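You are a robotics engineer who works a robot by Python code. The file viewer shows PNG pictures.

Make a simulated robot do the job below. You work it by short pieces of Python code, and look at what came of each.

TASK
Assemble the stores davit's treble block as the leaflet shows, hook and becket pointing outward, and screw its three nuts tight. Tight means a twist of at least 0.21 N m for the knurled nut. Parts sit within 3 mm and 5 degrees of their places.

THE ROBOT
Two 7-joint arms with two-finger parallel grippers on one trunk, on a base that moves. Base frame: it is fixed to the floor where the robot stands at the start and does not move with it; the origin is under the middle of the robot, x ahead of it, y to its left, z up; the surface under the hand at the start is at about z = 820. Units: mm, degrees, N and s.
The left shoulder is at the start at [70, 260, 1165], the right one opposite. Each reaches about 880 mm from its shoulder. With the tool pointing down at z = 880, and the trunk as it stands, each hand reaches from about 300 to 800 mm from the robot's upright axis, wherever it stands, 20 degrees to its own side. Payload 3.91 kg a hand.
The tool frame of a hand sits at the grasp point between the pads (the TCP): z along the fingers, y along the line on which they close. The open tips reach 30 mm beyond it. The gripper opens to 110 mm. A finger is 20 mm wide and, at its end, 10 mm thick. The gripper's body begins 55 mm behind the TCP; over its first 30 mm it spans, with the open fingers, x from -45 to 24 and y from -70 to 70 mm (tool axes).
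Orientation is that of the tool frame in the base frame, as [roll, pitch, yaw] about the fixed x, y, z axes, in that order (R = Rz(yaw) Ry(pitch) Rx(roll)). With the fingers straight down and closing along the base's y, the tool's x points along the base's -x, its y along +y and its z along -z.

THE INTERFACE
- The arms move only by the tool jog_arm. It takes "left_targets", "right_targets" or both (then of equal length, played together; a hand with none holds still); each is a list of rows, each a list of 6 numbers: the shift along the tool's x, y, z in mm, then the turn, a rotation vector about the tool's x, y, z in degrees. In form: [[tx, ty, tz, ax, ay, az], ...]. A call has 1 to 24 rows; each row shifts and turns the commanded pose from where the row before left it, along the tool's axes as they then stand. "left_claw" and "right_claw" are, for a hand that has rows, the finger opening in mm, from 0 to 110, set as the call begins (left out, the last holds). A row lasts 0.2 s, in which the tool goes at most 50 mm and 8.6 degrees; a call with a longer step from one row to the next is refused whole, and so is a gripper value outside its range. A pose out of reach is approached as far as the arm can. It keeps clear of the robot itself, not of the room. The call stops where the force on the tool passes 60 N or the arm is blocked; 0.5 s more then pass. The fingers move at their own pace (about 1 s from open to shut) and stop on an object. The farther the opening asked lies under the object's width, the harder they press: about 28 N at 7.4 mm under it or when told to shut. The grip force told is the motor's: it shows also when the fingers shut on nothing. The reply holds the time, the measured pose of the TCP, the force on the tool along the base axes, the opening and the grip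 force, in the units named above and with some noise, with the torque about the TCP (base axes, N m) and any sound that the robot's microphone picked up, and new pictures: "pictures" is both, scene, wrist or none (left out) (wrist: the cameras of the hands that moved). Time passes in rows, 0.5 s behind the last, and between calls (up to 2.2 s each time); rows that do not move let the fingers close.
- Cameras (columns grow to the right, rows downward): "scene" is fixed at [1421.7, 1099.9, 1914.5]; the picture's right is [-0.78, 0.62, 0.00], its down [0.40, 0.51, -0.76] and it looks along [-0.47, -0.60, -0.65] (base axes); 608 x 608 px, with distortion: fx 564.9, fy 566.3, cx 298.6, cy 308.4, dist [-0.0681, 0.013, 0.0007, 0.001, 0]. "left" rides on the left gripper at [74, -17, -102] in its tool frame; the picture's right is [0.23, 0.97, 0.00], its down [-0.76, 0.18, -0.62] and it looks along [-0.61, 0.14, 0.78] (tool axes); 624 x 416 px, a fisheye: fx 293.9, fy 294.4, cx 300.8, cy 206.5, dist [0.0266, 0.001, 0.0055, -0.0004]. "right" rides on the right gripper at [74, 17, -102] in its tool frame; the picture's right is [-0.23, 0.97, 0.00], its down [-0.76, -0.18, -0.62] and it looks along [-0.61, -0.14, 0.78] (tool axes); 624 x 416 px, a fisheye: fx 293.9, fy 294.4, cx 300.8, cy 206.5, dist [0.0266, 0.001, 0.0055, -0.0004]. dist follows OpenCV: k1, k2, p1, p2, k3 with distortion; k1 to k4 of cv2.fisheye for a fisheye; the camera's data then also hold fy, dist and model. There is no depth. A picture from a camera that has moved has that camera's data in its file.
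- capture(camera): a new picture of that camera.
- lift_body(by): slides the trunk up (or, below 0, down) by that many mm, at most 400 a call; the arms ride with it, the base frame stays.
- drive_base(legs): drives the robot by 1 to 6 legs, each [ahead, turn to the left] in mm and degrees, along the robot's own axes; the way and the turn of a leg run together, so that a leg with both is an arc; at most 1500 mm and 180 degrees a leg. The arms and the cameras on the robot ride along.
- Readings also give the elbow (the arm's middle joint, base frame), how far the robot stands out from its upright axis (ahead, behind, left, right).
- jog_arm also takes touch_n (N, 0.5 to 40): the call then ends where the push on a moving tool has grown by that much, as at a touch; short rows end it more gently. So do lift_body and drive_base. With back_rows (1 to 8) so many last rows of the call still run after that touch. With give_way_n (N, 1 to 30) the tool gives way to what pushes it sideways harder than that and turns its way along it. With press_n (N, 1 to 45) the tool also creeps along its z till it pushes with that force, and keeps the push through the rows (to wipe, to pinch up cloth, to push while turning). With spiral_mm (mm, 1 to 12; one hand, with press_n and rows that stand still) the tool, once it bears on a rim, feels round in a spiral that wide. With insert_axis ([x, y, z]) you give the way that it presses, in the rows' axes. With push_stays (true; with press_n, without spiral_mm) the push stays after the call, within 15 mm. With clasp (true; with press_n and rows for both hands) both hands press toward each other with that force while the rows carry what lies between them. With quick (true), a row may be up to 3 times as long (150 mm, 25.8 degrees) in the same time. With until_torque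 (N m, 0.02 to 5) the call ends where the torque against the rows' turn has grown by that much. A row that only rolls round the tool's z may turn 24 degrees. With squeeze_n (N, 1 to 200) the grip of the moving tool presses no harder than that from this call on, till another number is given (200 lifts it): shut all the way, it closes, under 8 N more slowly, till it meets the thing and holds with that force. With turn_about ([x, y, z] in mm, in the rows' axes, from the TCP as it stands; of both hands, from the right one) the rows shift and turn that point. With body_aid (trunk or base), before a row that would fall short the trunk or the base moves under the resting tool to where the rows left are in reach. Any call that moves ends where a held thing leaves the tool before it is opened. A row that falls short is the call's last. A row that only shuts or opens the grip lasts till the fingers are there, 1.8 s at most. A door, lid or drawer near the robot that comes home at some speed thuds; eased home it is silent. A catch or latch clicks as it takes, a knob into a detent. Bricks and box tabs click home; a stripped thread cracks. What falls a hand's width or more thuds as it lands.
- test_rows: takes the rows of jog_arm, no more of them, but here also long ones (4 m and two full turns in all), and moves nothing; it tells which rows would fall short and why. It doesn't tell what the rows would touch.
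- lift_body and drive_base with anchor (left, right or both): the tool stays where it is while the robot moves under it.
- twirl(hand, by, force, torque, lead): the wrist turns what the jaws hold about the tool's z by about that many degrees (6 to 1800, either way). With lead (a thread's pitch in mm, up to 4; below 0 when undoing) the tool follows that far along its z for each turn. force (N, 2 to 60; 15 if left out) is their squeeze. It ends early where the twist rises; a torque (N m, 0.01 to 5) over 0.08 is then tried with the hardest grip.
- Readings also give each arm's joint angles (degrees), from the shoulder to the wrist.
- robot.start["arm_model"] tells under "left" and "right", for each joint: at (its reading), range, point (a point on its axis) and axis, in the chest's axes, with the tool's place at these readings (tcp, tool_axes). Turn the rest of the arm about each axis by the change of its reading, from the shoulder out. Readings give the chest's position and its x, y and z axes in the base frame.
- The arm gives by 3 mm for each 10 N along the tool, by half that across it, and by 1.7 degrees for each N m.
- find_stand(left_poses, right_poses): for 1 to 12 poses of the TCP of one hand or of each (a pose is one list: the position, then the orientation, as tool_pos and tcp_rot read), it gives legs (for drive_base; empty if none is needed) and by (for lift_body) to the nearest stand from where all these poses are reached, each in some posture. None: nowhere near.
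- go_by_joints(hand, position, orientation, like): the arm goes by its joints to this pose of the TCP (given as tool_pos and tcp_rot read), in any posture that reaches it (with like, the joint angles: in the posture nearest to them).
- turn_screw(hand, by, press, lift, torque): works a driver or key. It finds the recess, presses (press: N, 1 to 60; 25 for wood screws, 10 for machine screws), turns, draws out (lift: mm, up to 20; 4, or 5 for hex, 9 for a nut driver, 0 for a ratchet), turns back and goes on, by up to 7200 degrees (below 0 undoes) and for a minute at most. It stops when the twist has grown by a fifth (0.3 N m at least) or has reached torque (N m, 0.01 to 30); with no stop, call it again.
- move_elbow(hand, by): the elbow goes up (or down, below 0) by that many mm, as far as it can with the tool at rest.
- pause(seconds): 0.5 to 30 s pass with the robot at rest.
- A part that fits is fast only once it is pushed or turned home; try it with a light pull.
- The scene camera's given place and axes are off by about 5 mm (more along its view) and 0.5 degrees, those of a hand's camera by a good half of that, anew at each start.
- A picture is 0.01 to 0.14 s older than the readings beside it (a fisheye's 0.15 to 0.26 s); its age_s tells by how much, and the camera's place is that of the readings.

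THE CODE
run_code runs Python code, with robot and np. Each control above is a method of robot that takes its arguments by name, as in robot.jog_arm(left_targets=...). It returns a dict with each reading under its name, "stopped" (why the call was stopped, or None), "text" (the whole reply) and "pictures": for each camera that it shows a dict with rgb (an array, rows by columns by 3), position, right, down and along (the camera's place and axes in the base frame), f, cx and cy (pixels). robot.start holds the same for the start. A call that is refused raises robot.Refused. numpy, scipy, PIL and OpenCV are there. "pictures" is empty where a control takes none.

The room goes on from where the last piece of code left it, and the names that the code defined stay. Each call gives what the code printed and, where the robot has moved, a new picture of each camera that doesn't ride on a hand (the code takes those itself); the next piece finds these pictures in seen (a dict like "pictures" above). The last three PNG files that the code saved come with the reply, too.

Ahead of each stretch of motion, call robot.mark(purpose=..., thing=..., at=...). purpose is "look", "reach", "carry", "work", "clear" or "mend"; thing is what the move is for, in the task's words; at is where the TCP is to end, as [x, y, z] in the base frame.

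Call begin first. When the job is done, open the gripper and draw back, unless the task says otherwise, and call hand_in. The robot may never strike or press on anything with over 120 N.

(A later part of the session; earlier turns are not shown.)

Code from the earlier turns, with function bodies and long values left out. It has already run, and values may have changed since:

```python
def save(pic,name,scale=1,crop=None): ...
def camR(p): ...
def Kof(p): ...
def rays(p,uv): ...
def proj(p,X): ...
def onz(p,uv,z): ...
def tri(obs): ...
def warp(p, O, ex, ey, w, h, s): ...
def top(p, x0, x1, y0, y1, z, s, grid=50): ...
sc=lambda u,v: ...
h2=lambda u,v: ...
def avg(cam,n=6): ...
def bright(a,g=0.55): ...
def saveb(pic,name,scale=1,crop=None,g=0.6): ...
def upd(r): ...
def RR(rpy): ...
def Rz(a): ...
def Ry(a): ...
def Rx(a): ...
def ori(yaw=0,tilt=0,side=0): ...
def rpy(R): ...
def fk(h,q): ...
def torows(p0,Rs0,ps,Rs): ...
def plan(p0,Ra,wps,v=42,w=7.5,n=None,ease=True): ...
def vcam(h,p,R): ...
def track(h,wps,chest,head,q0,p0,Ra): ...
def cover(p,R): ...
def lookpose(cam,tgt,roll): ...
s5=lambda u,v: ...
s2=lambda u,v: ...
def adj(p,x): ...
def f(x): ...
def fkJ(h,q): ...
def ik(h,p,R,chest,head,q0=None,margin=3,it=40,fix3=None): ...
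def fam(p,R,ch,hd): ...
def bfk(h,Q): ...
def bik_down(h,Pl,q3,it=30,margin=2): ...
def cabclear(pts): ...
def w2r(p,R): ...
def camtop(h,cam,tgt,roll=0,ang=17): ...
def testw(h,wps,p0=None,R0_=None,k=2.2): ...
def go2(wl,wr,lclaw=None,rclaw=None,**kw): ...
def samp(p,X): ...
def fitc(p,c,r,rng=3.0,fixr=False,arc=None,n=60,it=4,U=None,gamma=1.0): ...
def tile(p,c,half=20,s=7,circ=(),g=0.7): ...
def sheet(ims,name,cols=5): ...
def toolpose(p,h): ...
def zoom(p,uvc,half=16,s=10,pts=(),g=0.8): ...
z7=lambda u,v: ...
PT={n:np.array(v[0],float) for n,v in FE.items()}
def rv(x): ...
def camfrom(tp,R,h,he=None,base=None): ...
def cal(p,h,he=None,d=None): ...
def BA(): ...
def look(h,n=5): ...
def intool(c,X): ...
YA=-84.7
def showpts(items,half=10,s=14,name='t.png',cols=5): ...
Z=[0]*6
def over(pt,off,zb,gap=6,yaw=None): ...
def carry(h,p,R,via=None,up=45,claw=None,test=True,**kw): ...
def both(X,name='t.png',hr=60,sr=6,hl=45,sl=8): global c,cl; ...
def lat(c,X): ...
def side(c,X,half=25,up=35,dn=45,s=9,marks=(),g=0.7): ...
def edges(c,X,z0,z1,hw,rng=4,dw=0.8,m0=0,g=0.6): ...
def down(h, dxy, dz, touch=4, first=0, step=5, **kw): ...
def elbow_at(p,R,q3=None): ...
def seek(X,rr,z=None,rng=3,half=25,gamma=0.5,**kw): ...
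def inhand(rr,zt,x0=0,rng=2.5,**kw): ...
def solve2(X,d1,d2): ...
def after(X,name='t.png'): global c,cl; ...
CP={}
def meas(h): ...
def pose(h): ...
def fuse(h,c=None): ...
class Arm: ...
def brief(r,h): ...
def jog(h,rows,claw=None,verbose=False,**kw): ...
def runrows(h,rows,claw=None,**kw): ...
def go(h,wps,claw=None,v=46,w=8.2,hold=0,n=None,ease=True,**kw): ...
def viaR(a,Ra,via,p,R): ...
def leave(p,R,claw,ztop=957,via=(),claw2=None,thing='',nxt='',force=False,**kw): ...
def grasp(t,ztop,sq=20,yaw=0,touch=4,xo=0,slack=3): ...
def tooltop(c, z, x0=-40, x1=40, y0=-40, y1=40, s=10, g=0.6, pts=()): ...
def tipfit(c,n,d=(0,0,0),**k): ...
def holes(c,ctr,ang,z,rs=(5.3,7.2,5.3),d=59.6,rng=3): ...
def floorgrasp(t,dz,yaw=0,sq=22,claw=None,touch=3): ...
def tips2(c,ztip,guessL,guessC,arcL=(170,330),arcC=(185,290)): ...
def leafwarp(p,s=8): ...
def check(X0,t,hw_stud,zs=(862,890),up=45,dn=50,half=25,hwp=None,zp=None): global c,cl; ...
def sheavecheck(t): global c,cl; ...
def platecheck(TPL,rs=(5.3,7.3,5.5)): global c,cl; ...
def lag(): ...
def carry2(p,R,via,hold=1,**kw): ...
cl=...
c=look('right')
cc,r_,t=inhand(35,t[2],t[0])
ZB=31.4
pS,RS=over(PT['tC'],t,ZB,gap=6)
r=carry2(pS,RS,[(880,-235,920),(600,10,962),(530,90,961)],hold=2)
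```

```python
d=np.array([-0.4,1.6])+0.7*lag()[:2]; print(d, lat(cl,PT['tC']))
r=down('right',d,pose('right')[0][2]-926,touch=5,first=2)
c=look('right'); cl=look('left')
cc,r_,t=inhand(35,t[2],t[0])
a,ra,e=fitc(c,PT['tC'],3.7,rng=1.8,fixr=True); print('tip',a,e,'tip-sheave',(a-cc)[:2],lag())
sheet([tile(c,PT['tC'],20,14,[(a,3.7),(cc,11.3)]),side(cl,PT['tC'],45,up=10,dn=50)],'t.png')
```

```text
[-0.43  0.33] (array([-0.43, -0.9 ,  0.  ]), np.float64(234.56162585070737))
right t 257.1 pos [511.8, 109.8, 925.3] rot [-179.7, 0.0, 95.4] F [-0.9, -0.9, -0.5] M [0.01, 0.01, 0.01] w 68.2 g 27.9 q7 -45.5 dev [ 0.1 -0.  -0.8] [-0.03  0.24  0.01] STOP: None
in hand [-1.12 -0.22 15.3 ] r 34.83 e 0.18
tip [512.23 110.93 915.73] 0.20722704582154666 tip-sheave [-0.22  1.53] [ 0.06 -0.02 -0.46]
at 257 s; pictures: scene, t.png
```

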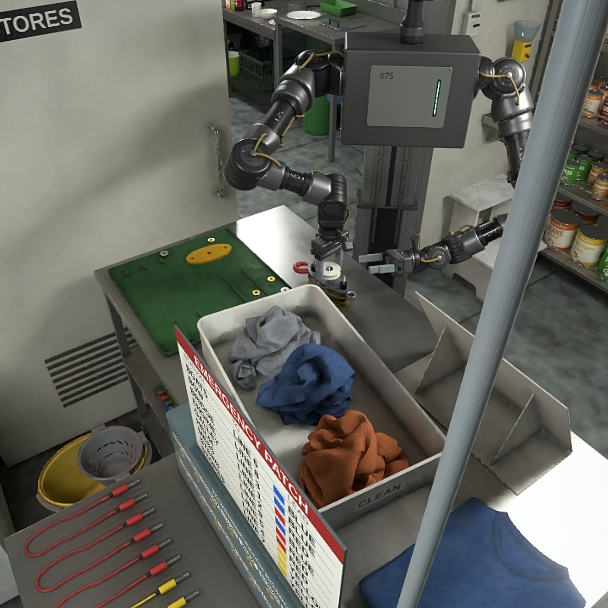

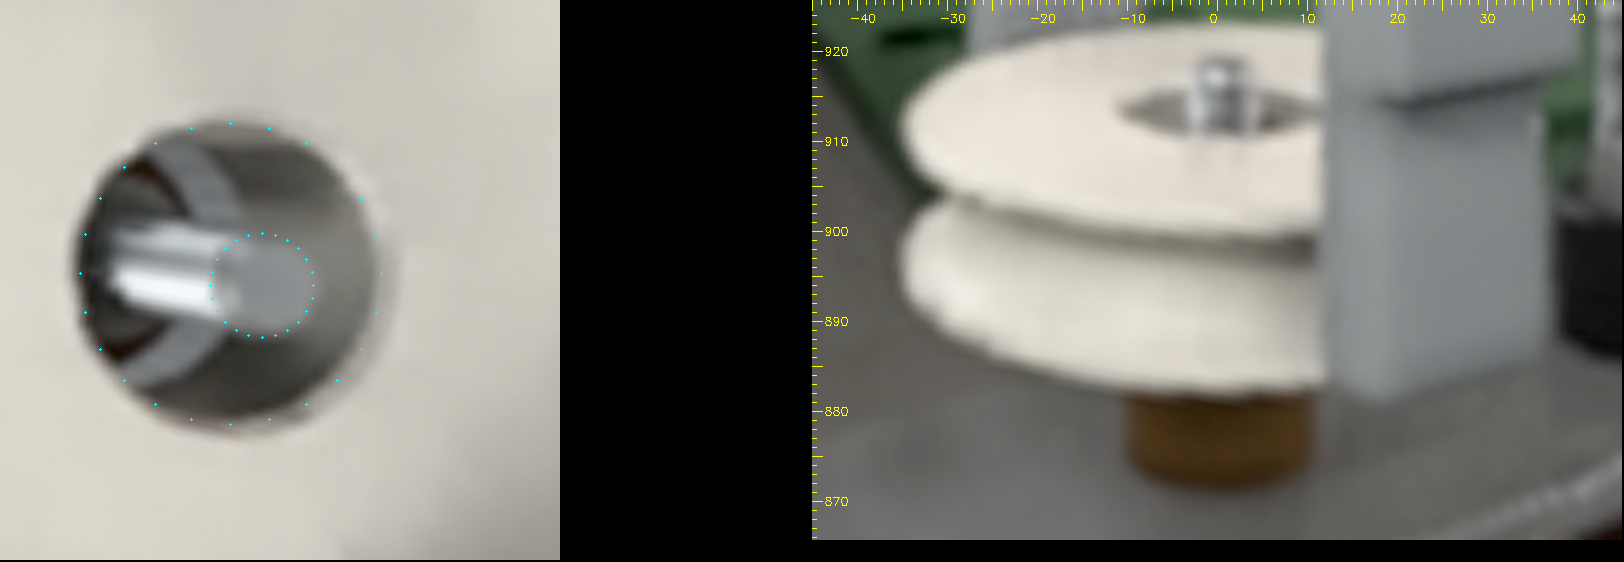

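```python
r=down('right',np.array([-0.2,0.4]),22,touch=6,first=1,step=4)
after(PT['tC']-[0,0,25])
```

```text
right t 259.0 pos [510.9, 111.3, 905.2] rot [-179.8, 0.1, 95.3] F [-0.2, 0.2, 3.5] M [-0.12, -0.02, -0.03] w 68.2 g 27.7 q7 -49.2 dev [-0.5 -0.1  1.6] [-0.15  0.07 -0.  ] STOP: None
at 259 s; pictures: scene, t.png
```

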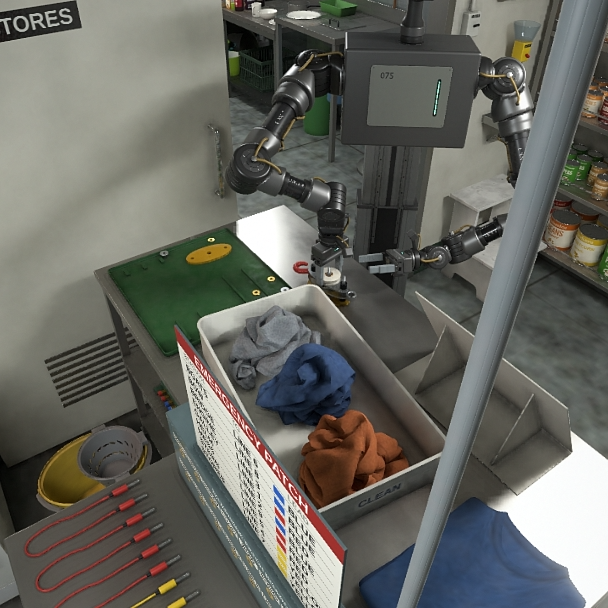

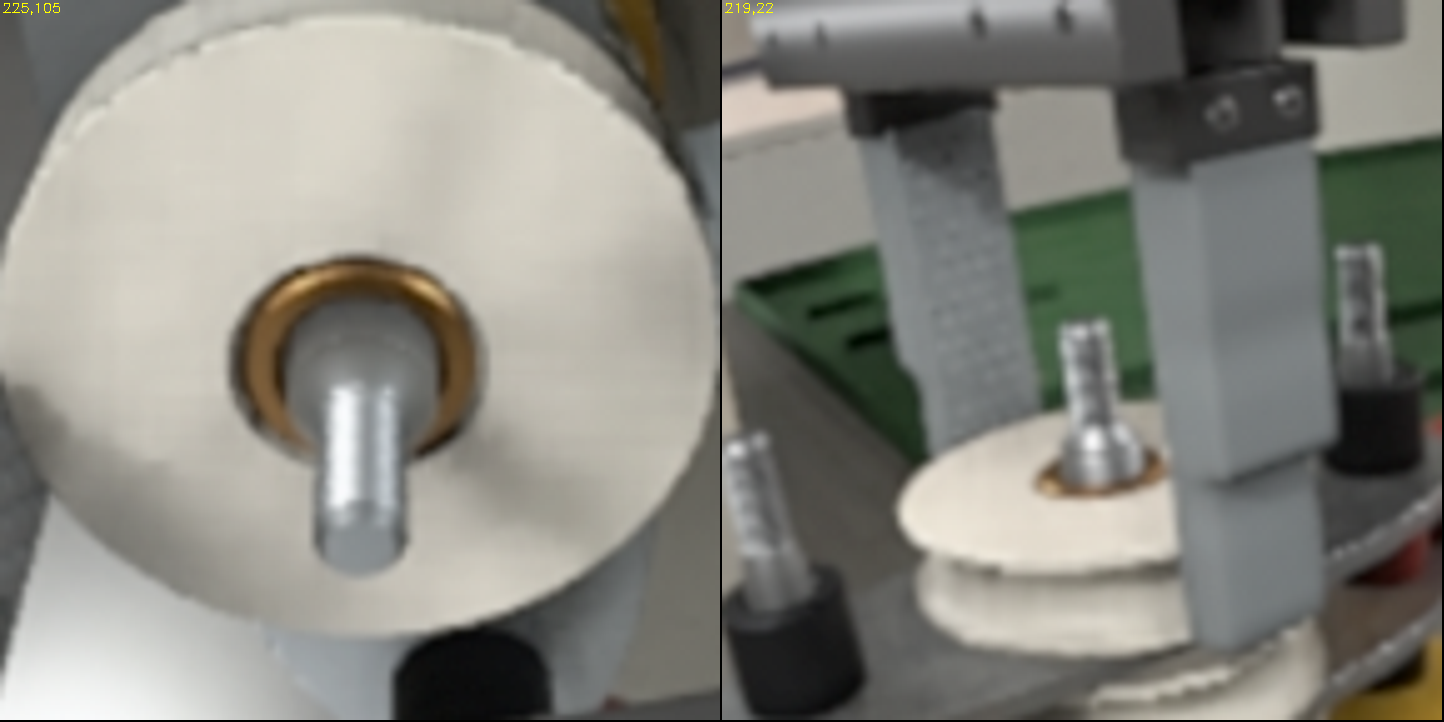

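```python
p=np.array([690.5,-284.2,880.]); R=ori(-187.3)
r=leave(p,R,84,via=[(585,20,957),(675,-235,915)],claw2=98,thing='third sheave',nxt='top cheek')
if r:
    c=look('right'); cl=look('left')
    H=holes(c,(690.5,-284.2),-7.3,831.7)
    sheet([tooltop(c,831.7,-75,95,-70,70,5.5),zoom(cl,proj(cl,PT['tC'])[0]+[0,30],93,4)],'t.png'); print(lag())
```

```text
every row is in reach (array([  47.,   90., -116.,  105.,  -21.,  -13.,  -30.]), np.float64(0.0), array([ 670., -373., 1363.]), 141)
right t 263.9 pos [691.1, -285.1, 879.7] rot [179.9, 0.0, -7.3] F [-0.3, 0.6, 1.2] M [0.0, 0.01, -0.01] w 98.3 g 0.0 q7 -30.4 dev [ 0.8 -0.4 -0.9] [-0.05  0.02 -0.04] STOP: None
elbow [668.1, -377.8, 1360.7] chest [144.5, 0.4, 1389.7]
-1 [ 631.75 -276.75  831.7 ] 5.09 0.13 tool [-60.12   0.3   46.87]
0 [ 690.15 -284.56  831.7 ] 7.23 0.09 tool [-1.21  0.55 46.84]
1 [ 748.5  -292.48  831.7 ] 5.33 0.09 tool [57.68  0.91 46.8 ]
[ 0.46 -0.26 -0.53]
at 264 s; pictures: scene, t.png
```

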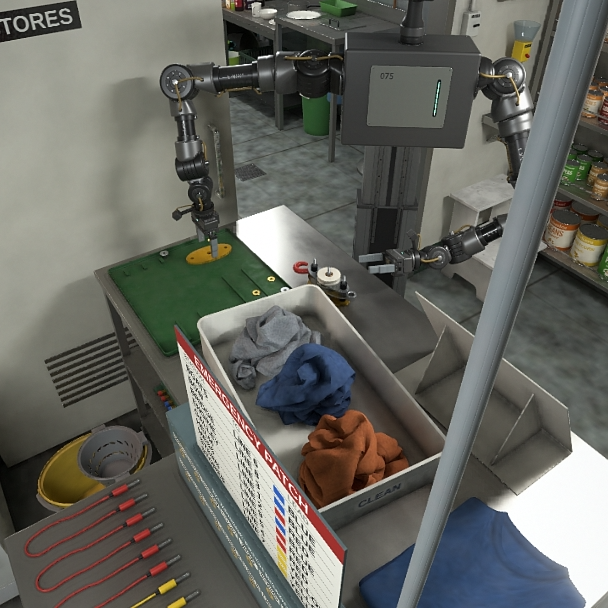

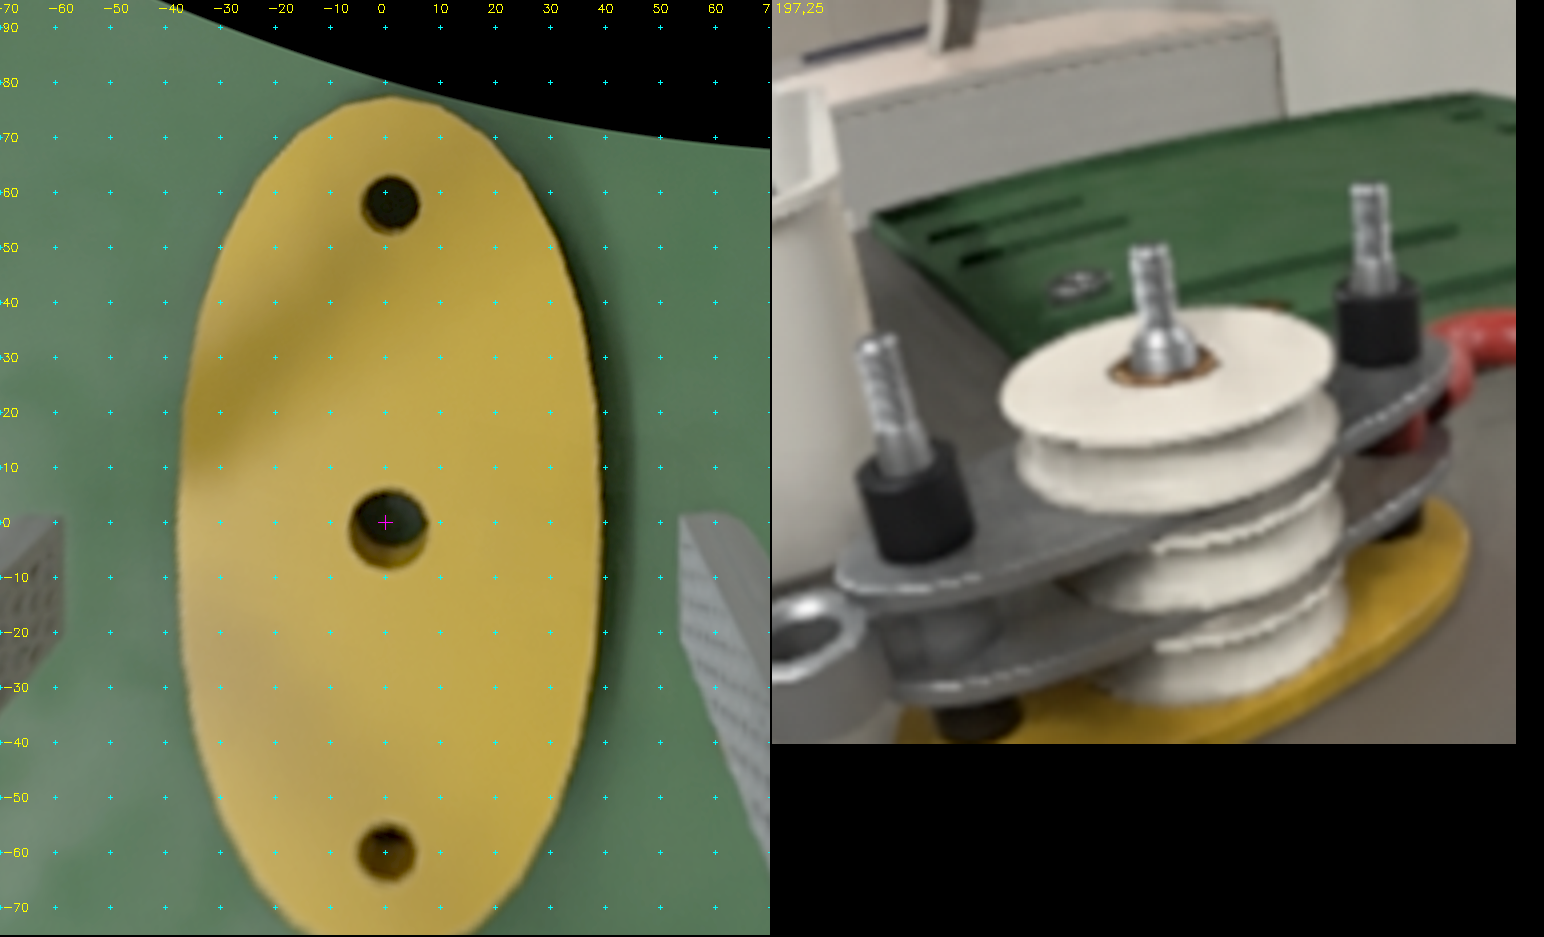

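```python
r=floorgrasp([-2.0,0.2],24.5,yaw=0.3,claw=92)
c=look('right'); zf=c['tp'][2]; print(zf,lag())
for z in (831.7,830.5): H=holes(c,(690,-284.5),-7.6,z)
sheet([tooltop(c,831,-60,80,-70,70,5.5)],'t.png')
```

```text
right t 266.4 pos [690.3, -283.6, 854.6] rot [180.0, 0.1, -7.3] F [0.7, 0.1, 0.6] M [-0.04, -0.02, 0.01] w 92.2 g 0.1 q7 -29.0 dev [0.6 0.8 2. ] [0.02 0.08 0.29] STOP: stopped in row 8 (right hand): the force on the tool changed by as much as was asked; the 
853.6735515483432 [0. 0. 0.]
-1 [ 630.6  -277.33  831.7 ] 5.23 0.17 tool [-58.13   0.75  22.03]
0 [ 689.06 -285.24  831.7 ] 7.36 0.08 tool [ 0.87  1.14 21.97]
1 [ 747.9  -293.13  831.7 ] 5.41 0.05 tool [60.23  1.46 21.91]
-1 [ 629.36 -277.    830.5 ] 5.28 0.18 tool [-59.39   0.59  23.23]
0 [ 688.4  -284.99  830.5 ] 7.43 0.08 tool [ 0.18  0.98 23.17]
1 [ 747.8  -292.96  830.5 ] 5.46 0.05 tool [60.12  1.3  23.11]
at 266 s; pictures: scene, t.png
```

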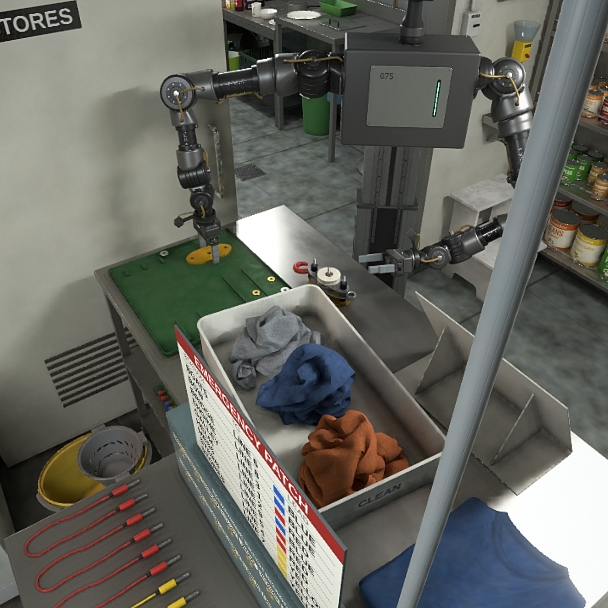

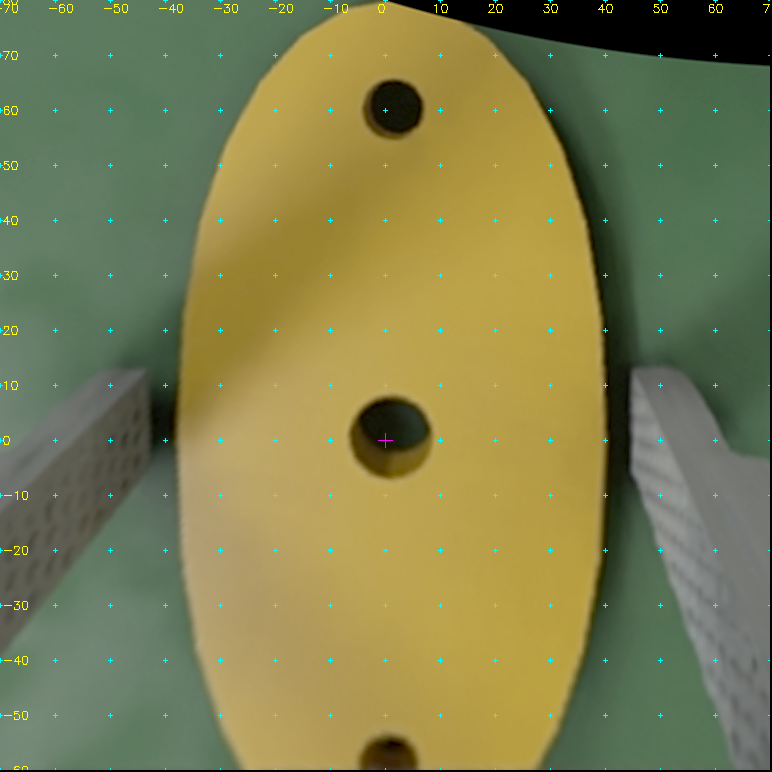

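```python
r=jog('right',[[0,0.8,-0.3],Z],claw=0,squeeze_n=200)
robot.mark(purpose='carry',thing='top cheek',at=[512.6,109.6,922.])
r=jog('right',[[0,0,-2],[0,0,-4],[0,0,-8],[0,0,-10]])
c=look('right')
TPL=np.array([0.3,0,23.2]); zt_=c['tp'][2]-TPL[2]
H=holes(c,(c['tp']+c['R']@TPL)[:2],-7.6,zt_,rng=2)
sheet([tooltop(c,zt_,-60,80,-70,70,5.5)],'t.png')
```

```text
right t 267.6 pos [689.5, -283.9, 854.1] rot [179.9, 0.0, -7.7] F [-1.3, -0.6, 0.0] M [0.2, -0.02, -0.02] w 77.4 g 27.8 q7 -28.7 dev [ 0.8  0.6 -0.7] [-0.11  0.04 -0.22] STOP: None
right t 268.9 pos [689.8, -284.2, 877.8] rot [-180.0, 0.0, -7.7] F [-0.3, 0.4, -5.9] M [0.0, -0.03, 0.02] w 77.4 g 28.2 q7 -29.9 dev [0.1 0.2 0.5] [ 0.08  0.06 -0.16] STOP: None
-1 [ 631.02 -275.7   856.26] 5.29 0.17 tool [-59.11  -0.34  23.38]
0 [ 689.89 -283.97  856.26] 7.41 0.05 tool [ 0.34 -0.14 23.2 ]
1 [ 749.09 -292.26  856.26] 5.52 0.04 tool [60.12  0.02 23.01]
at 269 s; pictures: scene, t.png
```

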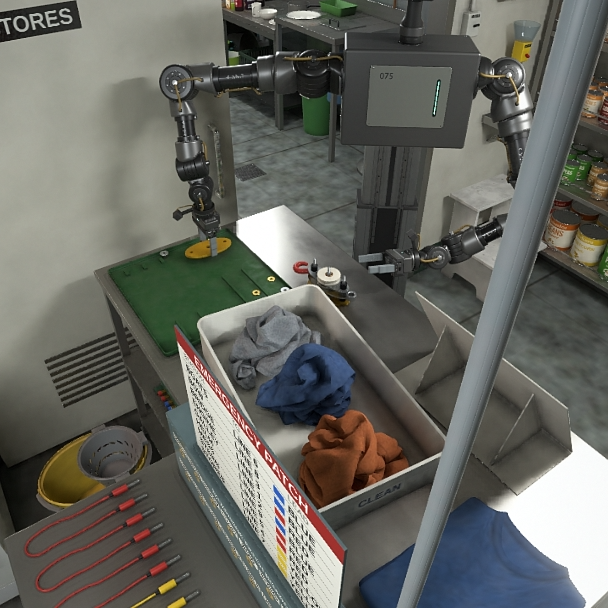

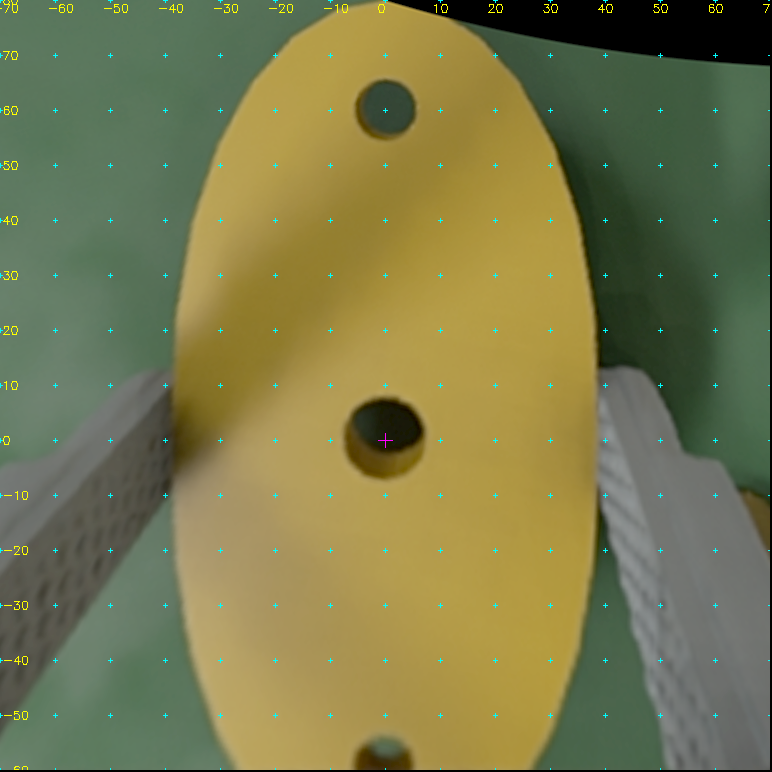

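```python
TPL=np.array([0.4,-0.15,23.2])
pS,RS=over(PT['tC'],TPL,30.2,gap=6,yaw=YA+0.17); print(pS)
p0,Ra=pose('right'); wps=viaR(p0,Ra,[(660,-225,925),(570,-50,962),(522,85,960)],pS,RS); tx=testw('right',wps); print(tx)
if 'every row' in tx:
    r=go('right',wps,hold=2,v=36,w=7)
    H=platecheck(TPL,rs=(5.3,7.4,5.5)); print(lag())
```

```text
[512.78 109.23 951.93]
every row is in reach
right t 272.7 pos [512.7, 107.4, 950.8] rot [-179.9, -0.1, 95.4] F [-0.1, 0.1, -4.7] M [-0.04, -0.02, 0.02] w 77.4 g 27.9 q7 -40.7 dev [-0.1 -2.3 -1.2] [ 0.12  0.12 -0.04] STOP: None
-1 [518.02  47.76 927.42] 5.41 0.15 tool [-58.94  -0.22  23.03]
0 [512.47 106.8  927.42] 7.49 0.07 tool [ 0.36 -0.13 23.2 ]
1 [506.88 166.23 927.42] 5.53 0.04 tool [60.05 -0.05 23.37]
[-0.05 -1.4  -0.73]
at 273 s; pictures: scene, t.png
```

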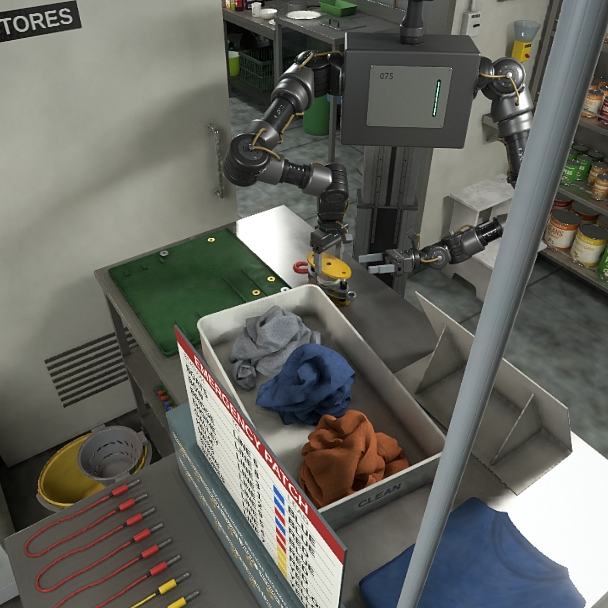

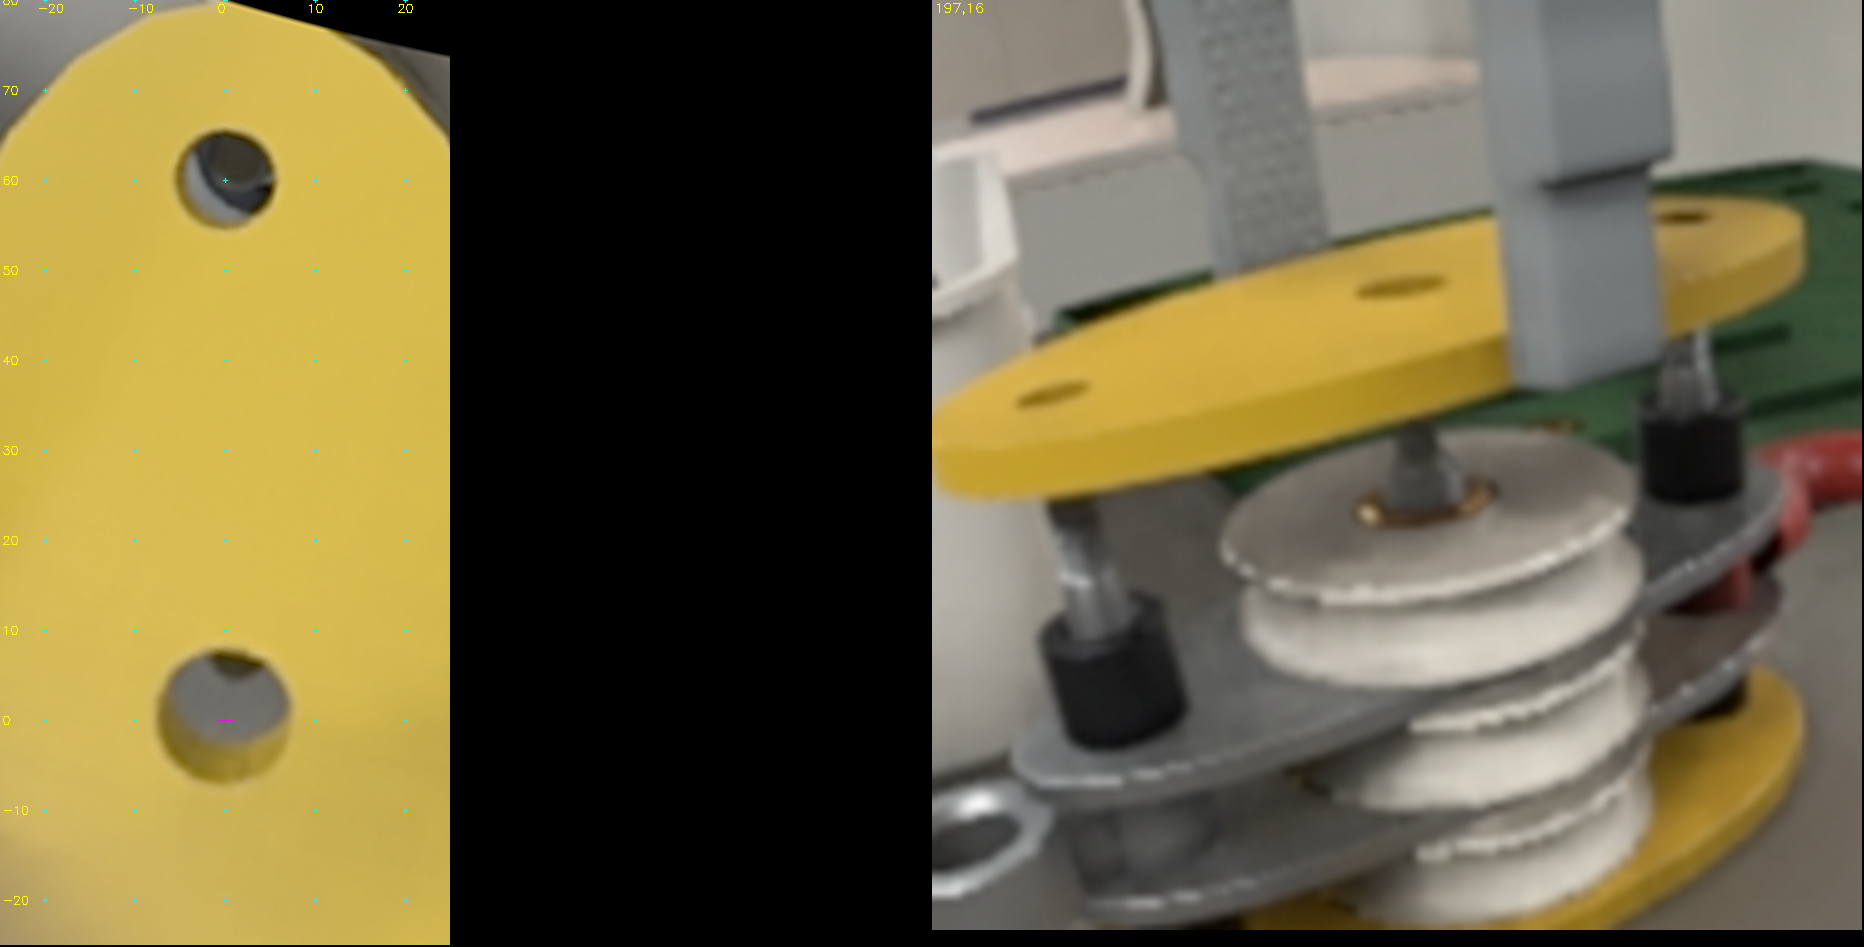

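```python
c=look('right',8)
o=tips2(c,915.8,(62,0.5),(2.3,0.2),arcL=(190,330),arcC=(225,310))
for a,(h_,rr) in zip(o,(H[2],H[1])): print('tip-hole',(a-h_)[:2])
sheet([tile(c,o[0],10,25,[(o[0],3.9)],g=0.45),tile(c,o[1],10,25,[(o[1],3.9)],g=0.45)],'t.png'); print(lag())
```

```text
tip [507.78 168.06 915.8 ] [61.76  1.05 35.  ] 0.43
tip [512.19 108.67 915.8 ] [ 2.22 -0.21 34.83] 0.09
tip-hole [0.9  1.83]
tip-hole [-0.28  1.87]
[-0.05 -1.4  -0.73]
at 273 s; pictures: t.png
```

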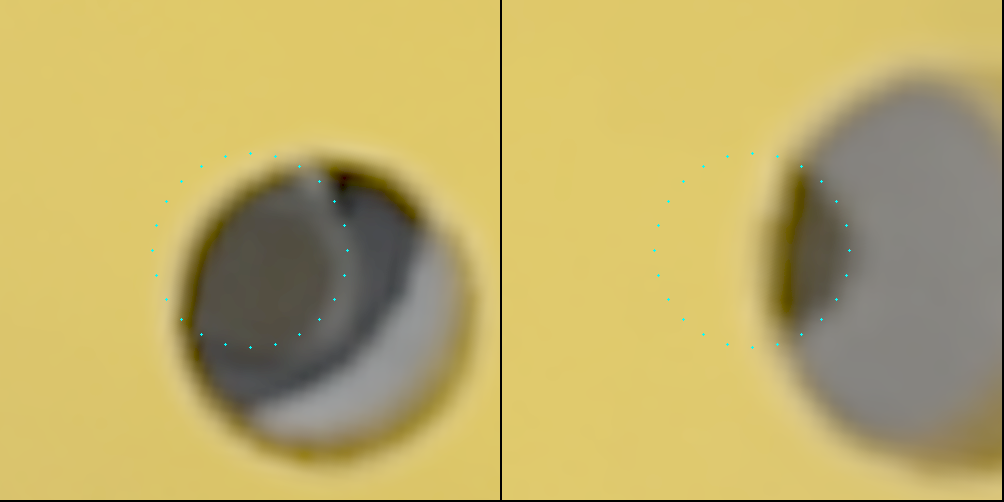

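```python
d=np.array([-0.25,1.65])+0.8*lag()[:2]; print(d)
r=down('right',d,pose('right')[0][2]-937.5,touch=5,first=1.5,step=4)
H=platecheck(TPL,rs=(5.3,7.4,5.5)); print(lag())
o=tips2(c,915.8,(60,0),(0.4,0),arcL=(0,350),arcC=(150,380))
for a,(h_,rr) in zip(o,(H[2],H[1])): print('tip-hole',(a-h_)[:2])
sheet([tile(c,o[0],10,25,[(o[0],3.9),H[2]],g=0.6),tile(c,o[1],10,25,[(o[1],3.9),H[1]],g=0.6)],'u.png')
```

```text
[-0.29  0.53]
right t 274.2 pos [512.4, 109.4, 937.2] rot [-179.9, -0.1, 95.3] F [-0.4, -0.6, -5.4] M [0.0, -0.01, 0.01] w 77.4 g 28.0 q7 -42.9 dev [-0.5  1.  -0.1] [ 0.09  0.09 -0.18] STOP: None
-1 [515.92  53.07 914.33] 4.09 0.17 tool [-57.37  -0.75  23.05]
0 [511.27 110.61 914.33] 7.4 0.06 tool [ 0.35 -0.1  23.2 ]
1 [505.91 170.11 914.33] 5.5 0.04 tool [60.09  0.02 23.36]
[-0.32  0.59 -0.08]
tip [504.7  169.34 915.8 ] [59.44 -1.26 21.89] 0.69
tip [511.38 111.   915.8 ] [ 0.73  0.04 21.73] 0.12
tip-hole [-1.22 -0.76]
tip-hole [0.11 0.39]
at 274 s; pictures: scene, t.png, u.png
```

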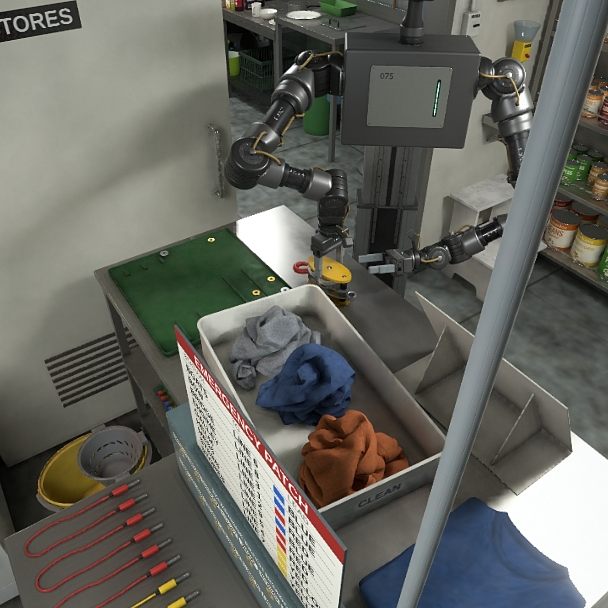

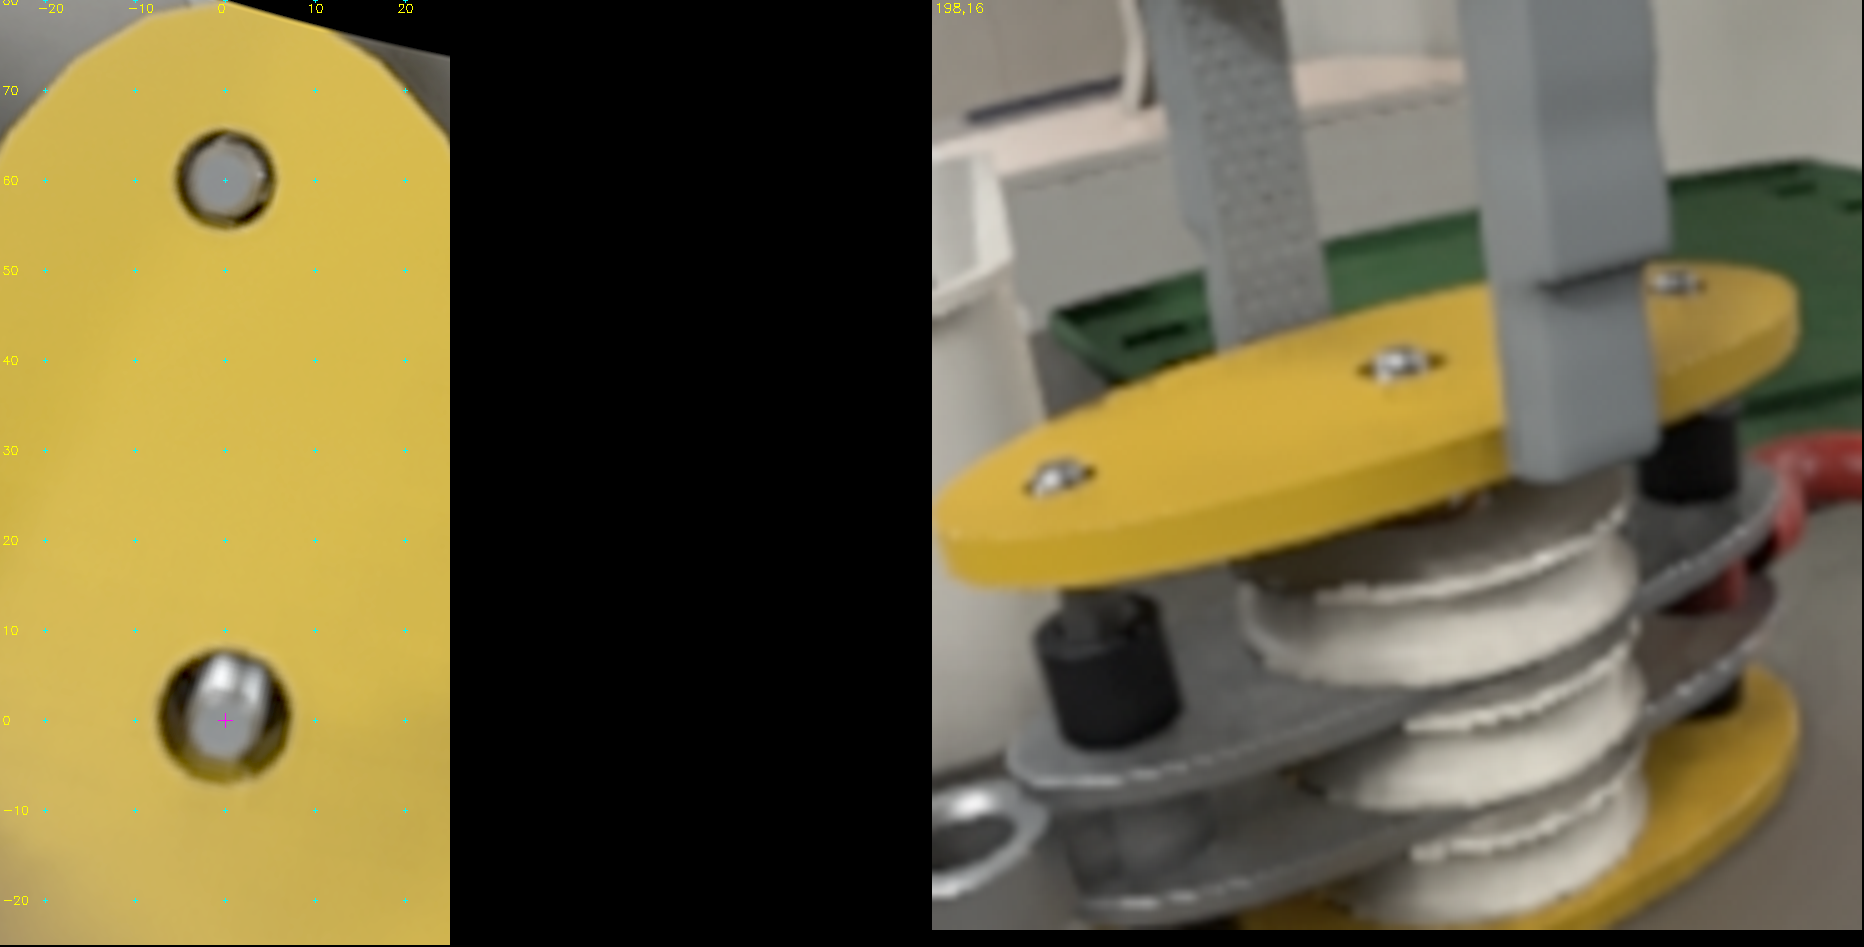

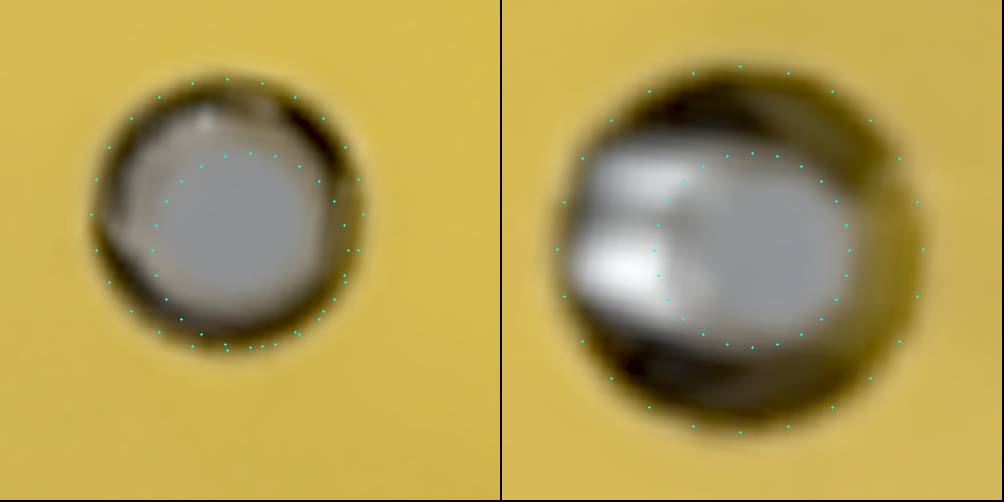

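```python
r=down('right',np.array([0,0.0]),19,touch=9,step=3.2)
c=look('right'); cl=look('left')
sheet([side(cl,PT['tC'],90,up=25,dn=95,s=7)],'t.png'); print(c['tp'])
```

```text
right t 276.2 pos [512.3, 108.3, 922.5] rot [-179.9, 0.0, 95.4] F [0.1, 0.2, -5.4] M [-0.05, 0.0, 0.01] w 77.4 g 28.2 q7 -45.8 dev [ 0.2 -0.4  4.3] [-0.04  0.06 -0.02] STOP: stopped in row 6 (right hand): the force on the tool changed by as much as was asked; the 
[512.67 109.24 922.91]
at 276 s; pictures: scene, t.png
```

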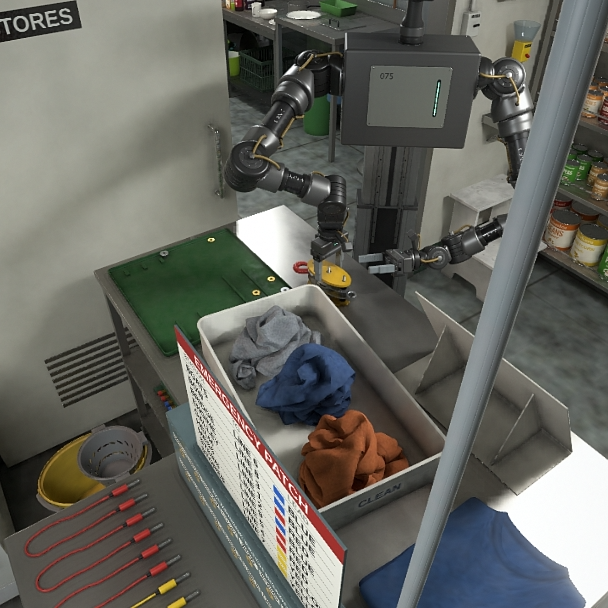

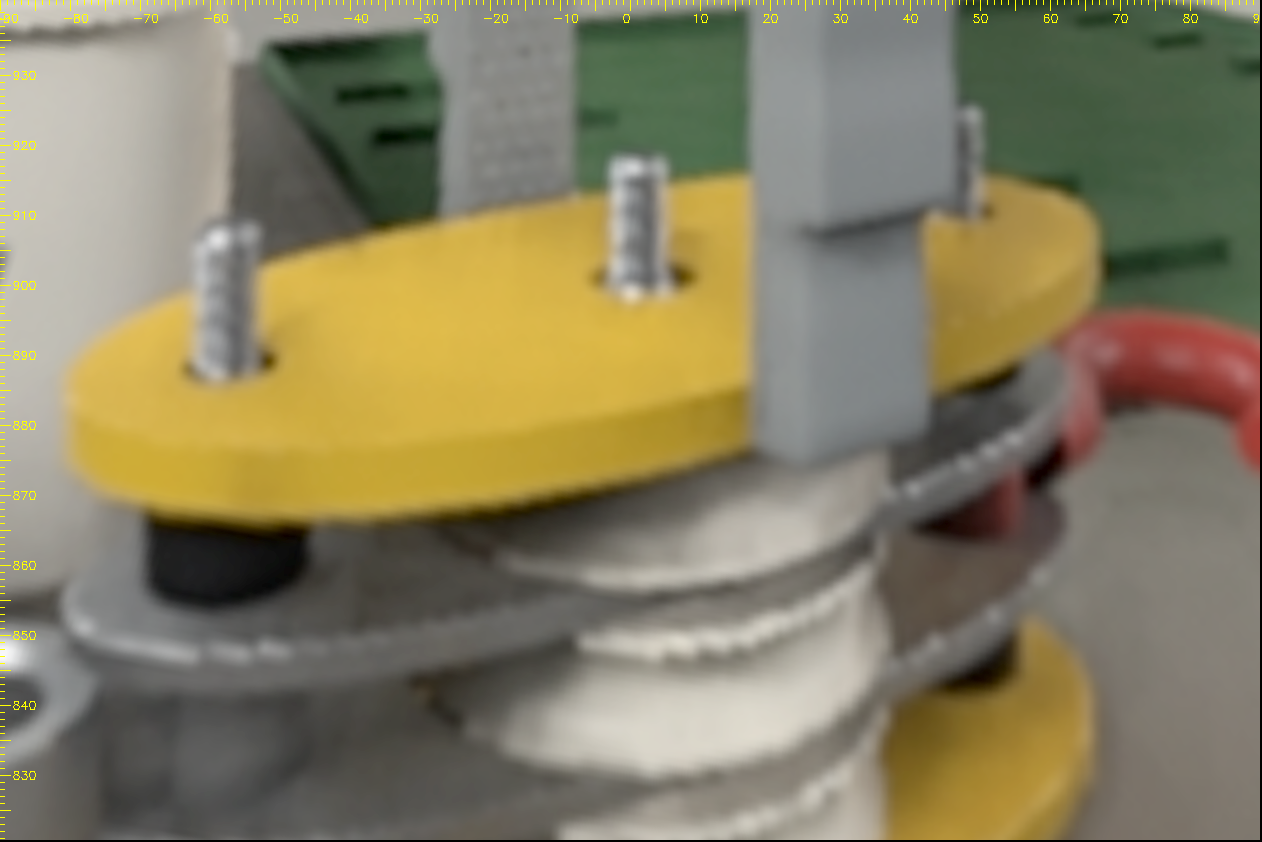

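```python
p=np.array([610.,-47.5,876.]); R=ori(-178)
r=leave(p,R,92,ztop=955,via=[(590,-20,945)],claw2=36,thing='top cheek',nxt='first washer')
if r:
    c=look('right'); cl=look('left')
    cc,r_=seek(np.array([610,-47.5,826.]),11.8,rng=3); t=intool(c,cc)
    sheet([tooltop(c,826,-40,40,-45,45,9),side(cl,PT['tC'],90,up=25,dn=95,s=5)],'t.png'); print(lag())
```

```text
every row is in reach (array([  60.,   61., -115.,  119.,  -48.,  -36.,    3.]), np.float64(0.0), array([ 735., -209., 1274.]), 312)
right t 280.3 pos [611.1, -48.2, 874.6] rot [179.8, -0.1, 2.2] F [0.6, 0.1, -0.9] M [-0.02, -0.01, 0.0] w 36.3 g 0.0 q7 3.7 dev [ 0.8 -0.1 -2.1] [-0.27 -0.15  0.11] STOP: None
elbow [736.0, -207.8, 1275.0] chest [145.6, -1.6, 1388.4]
found [611.16 -47.32 826.  ] r 11.77 e 0.22 tool [ 0.41  0.04 47.27]
[ 0.51 -0.06 -1.24]
at 280 s; pictures: scene, t.png
```

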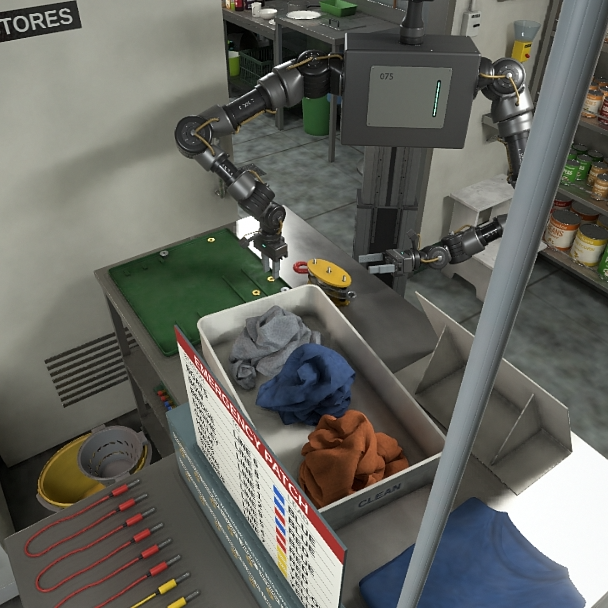

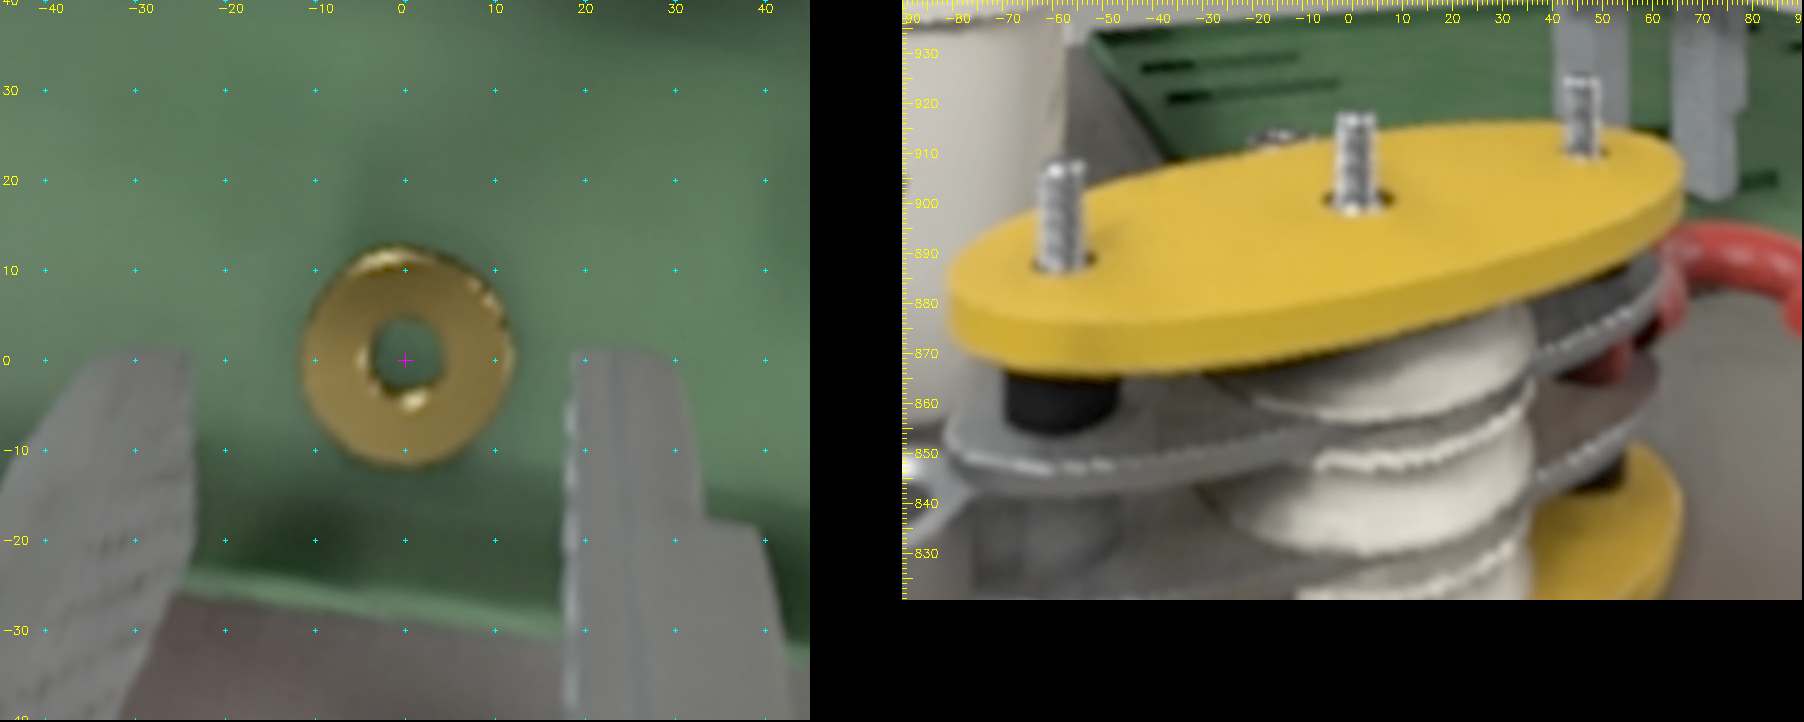

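```python
r=floorgrasp([0.0,-0.3],pose('right')[0][2]-854.0,claw=32)
c=look('right'); print(c['tp'],lag())
cc,r_,t=inhand(11.8,28,0)
sheet([tooltop(c,cc[2],-30,30,-35,35,12)],'t.png')
```

```text
right t 282.6 pos [608.6, -46.7, 854.4] rot [180.0, -0.3, 2.1] F [-0.8, 0.1, -0.5] M [0.05, 0.02, 0.0] w 32.3 g 0.1 q7 0.6 dev [-1.5  1.2  3.2] [ 0.06 -0.34  0.01] STOP: stopped in row 8 (right hand): the force on the tool changed by as much as was asked; the 
[609.04 -45.95 853.93] [0. 0. 0.]
in hand [ 0.39  0.63 28.  ] r 11.62 e 0.26
at 283 s; pictures: scene, t.png
```

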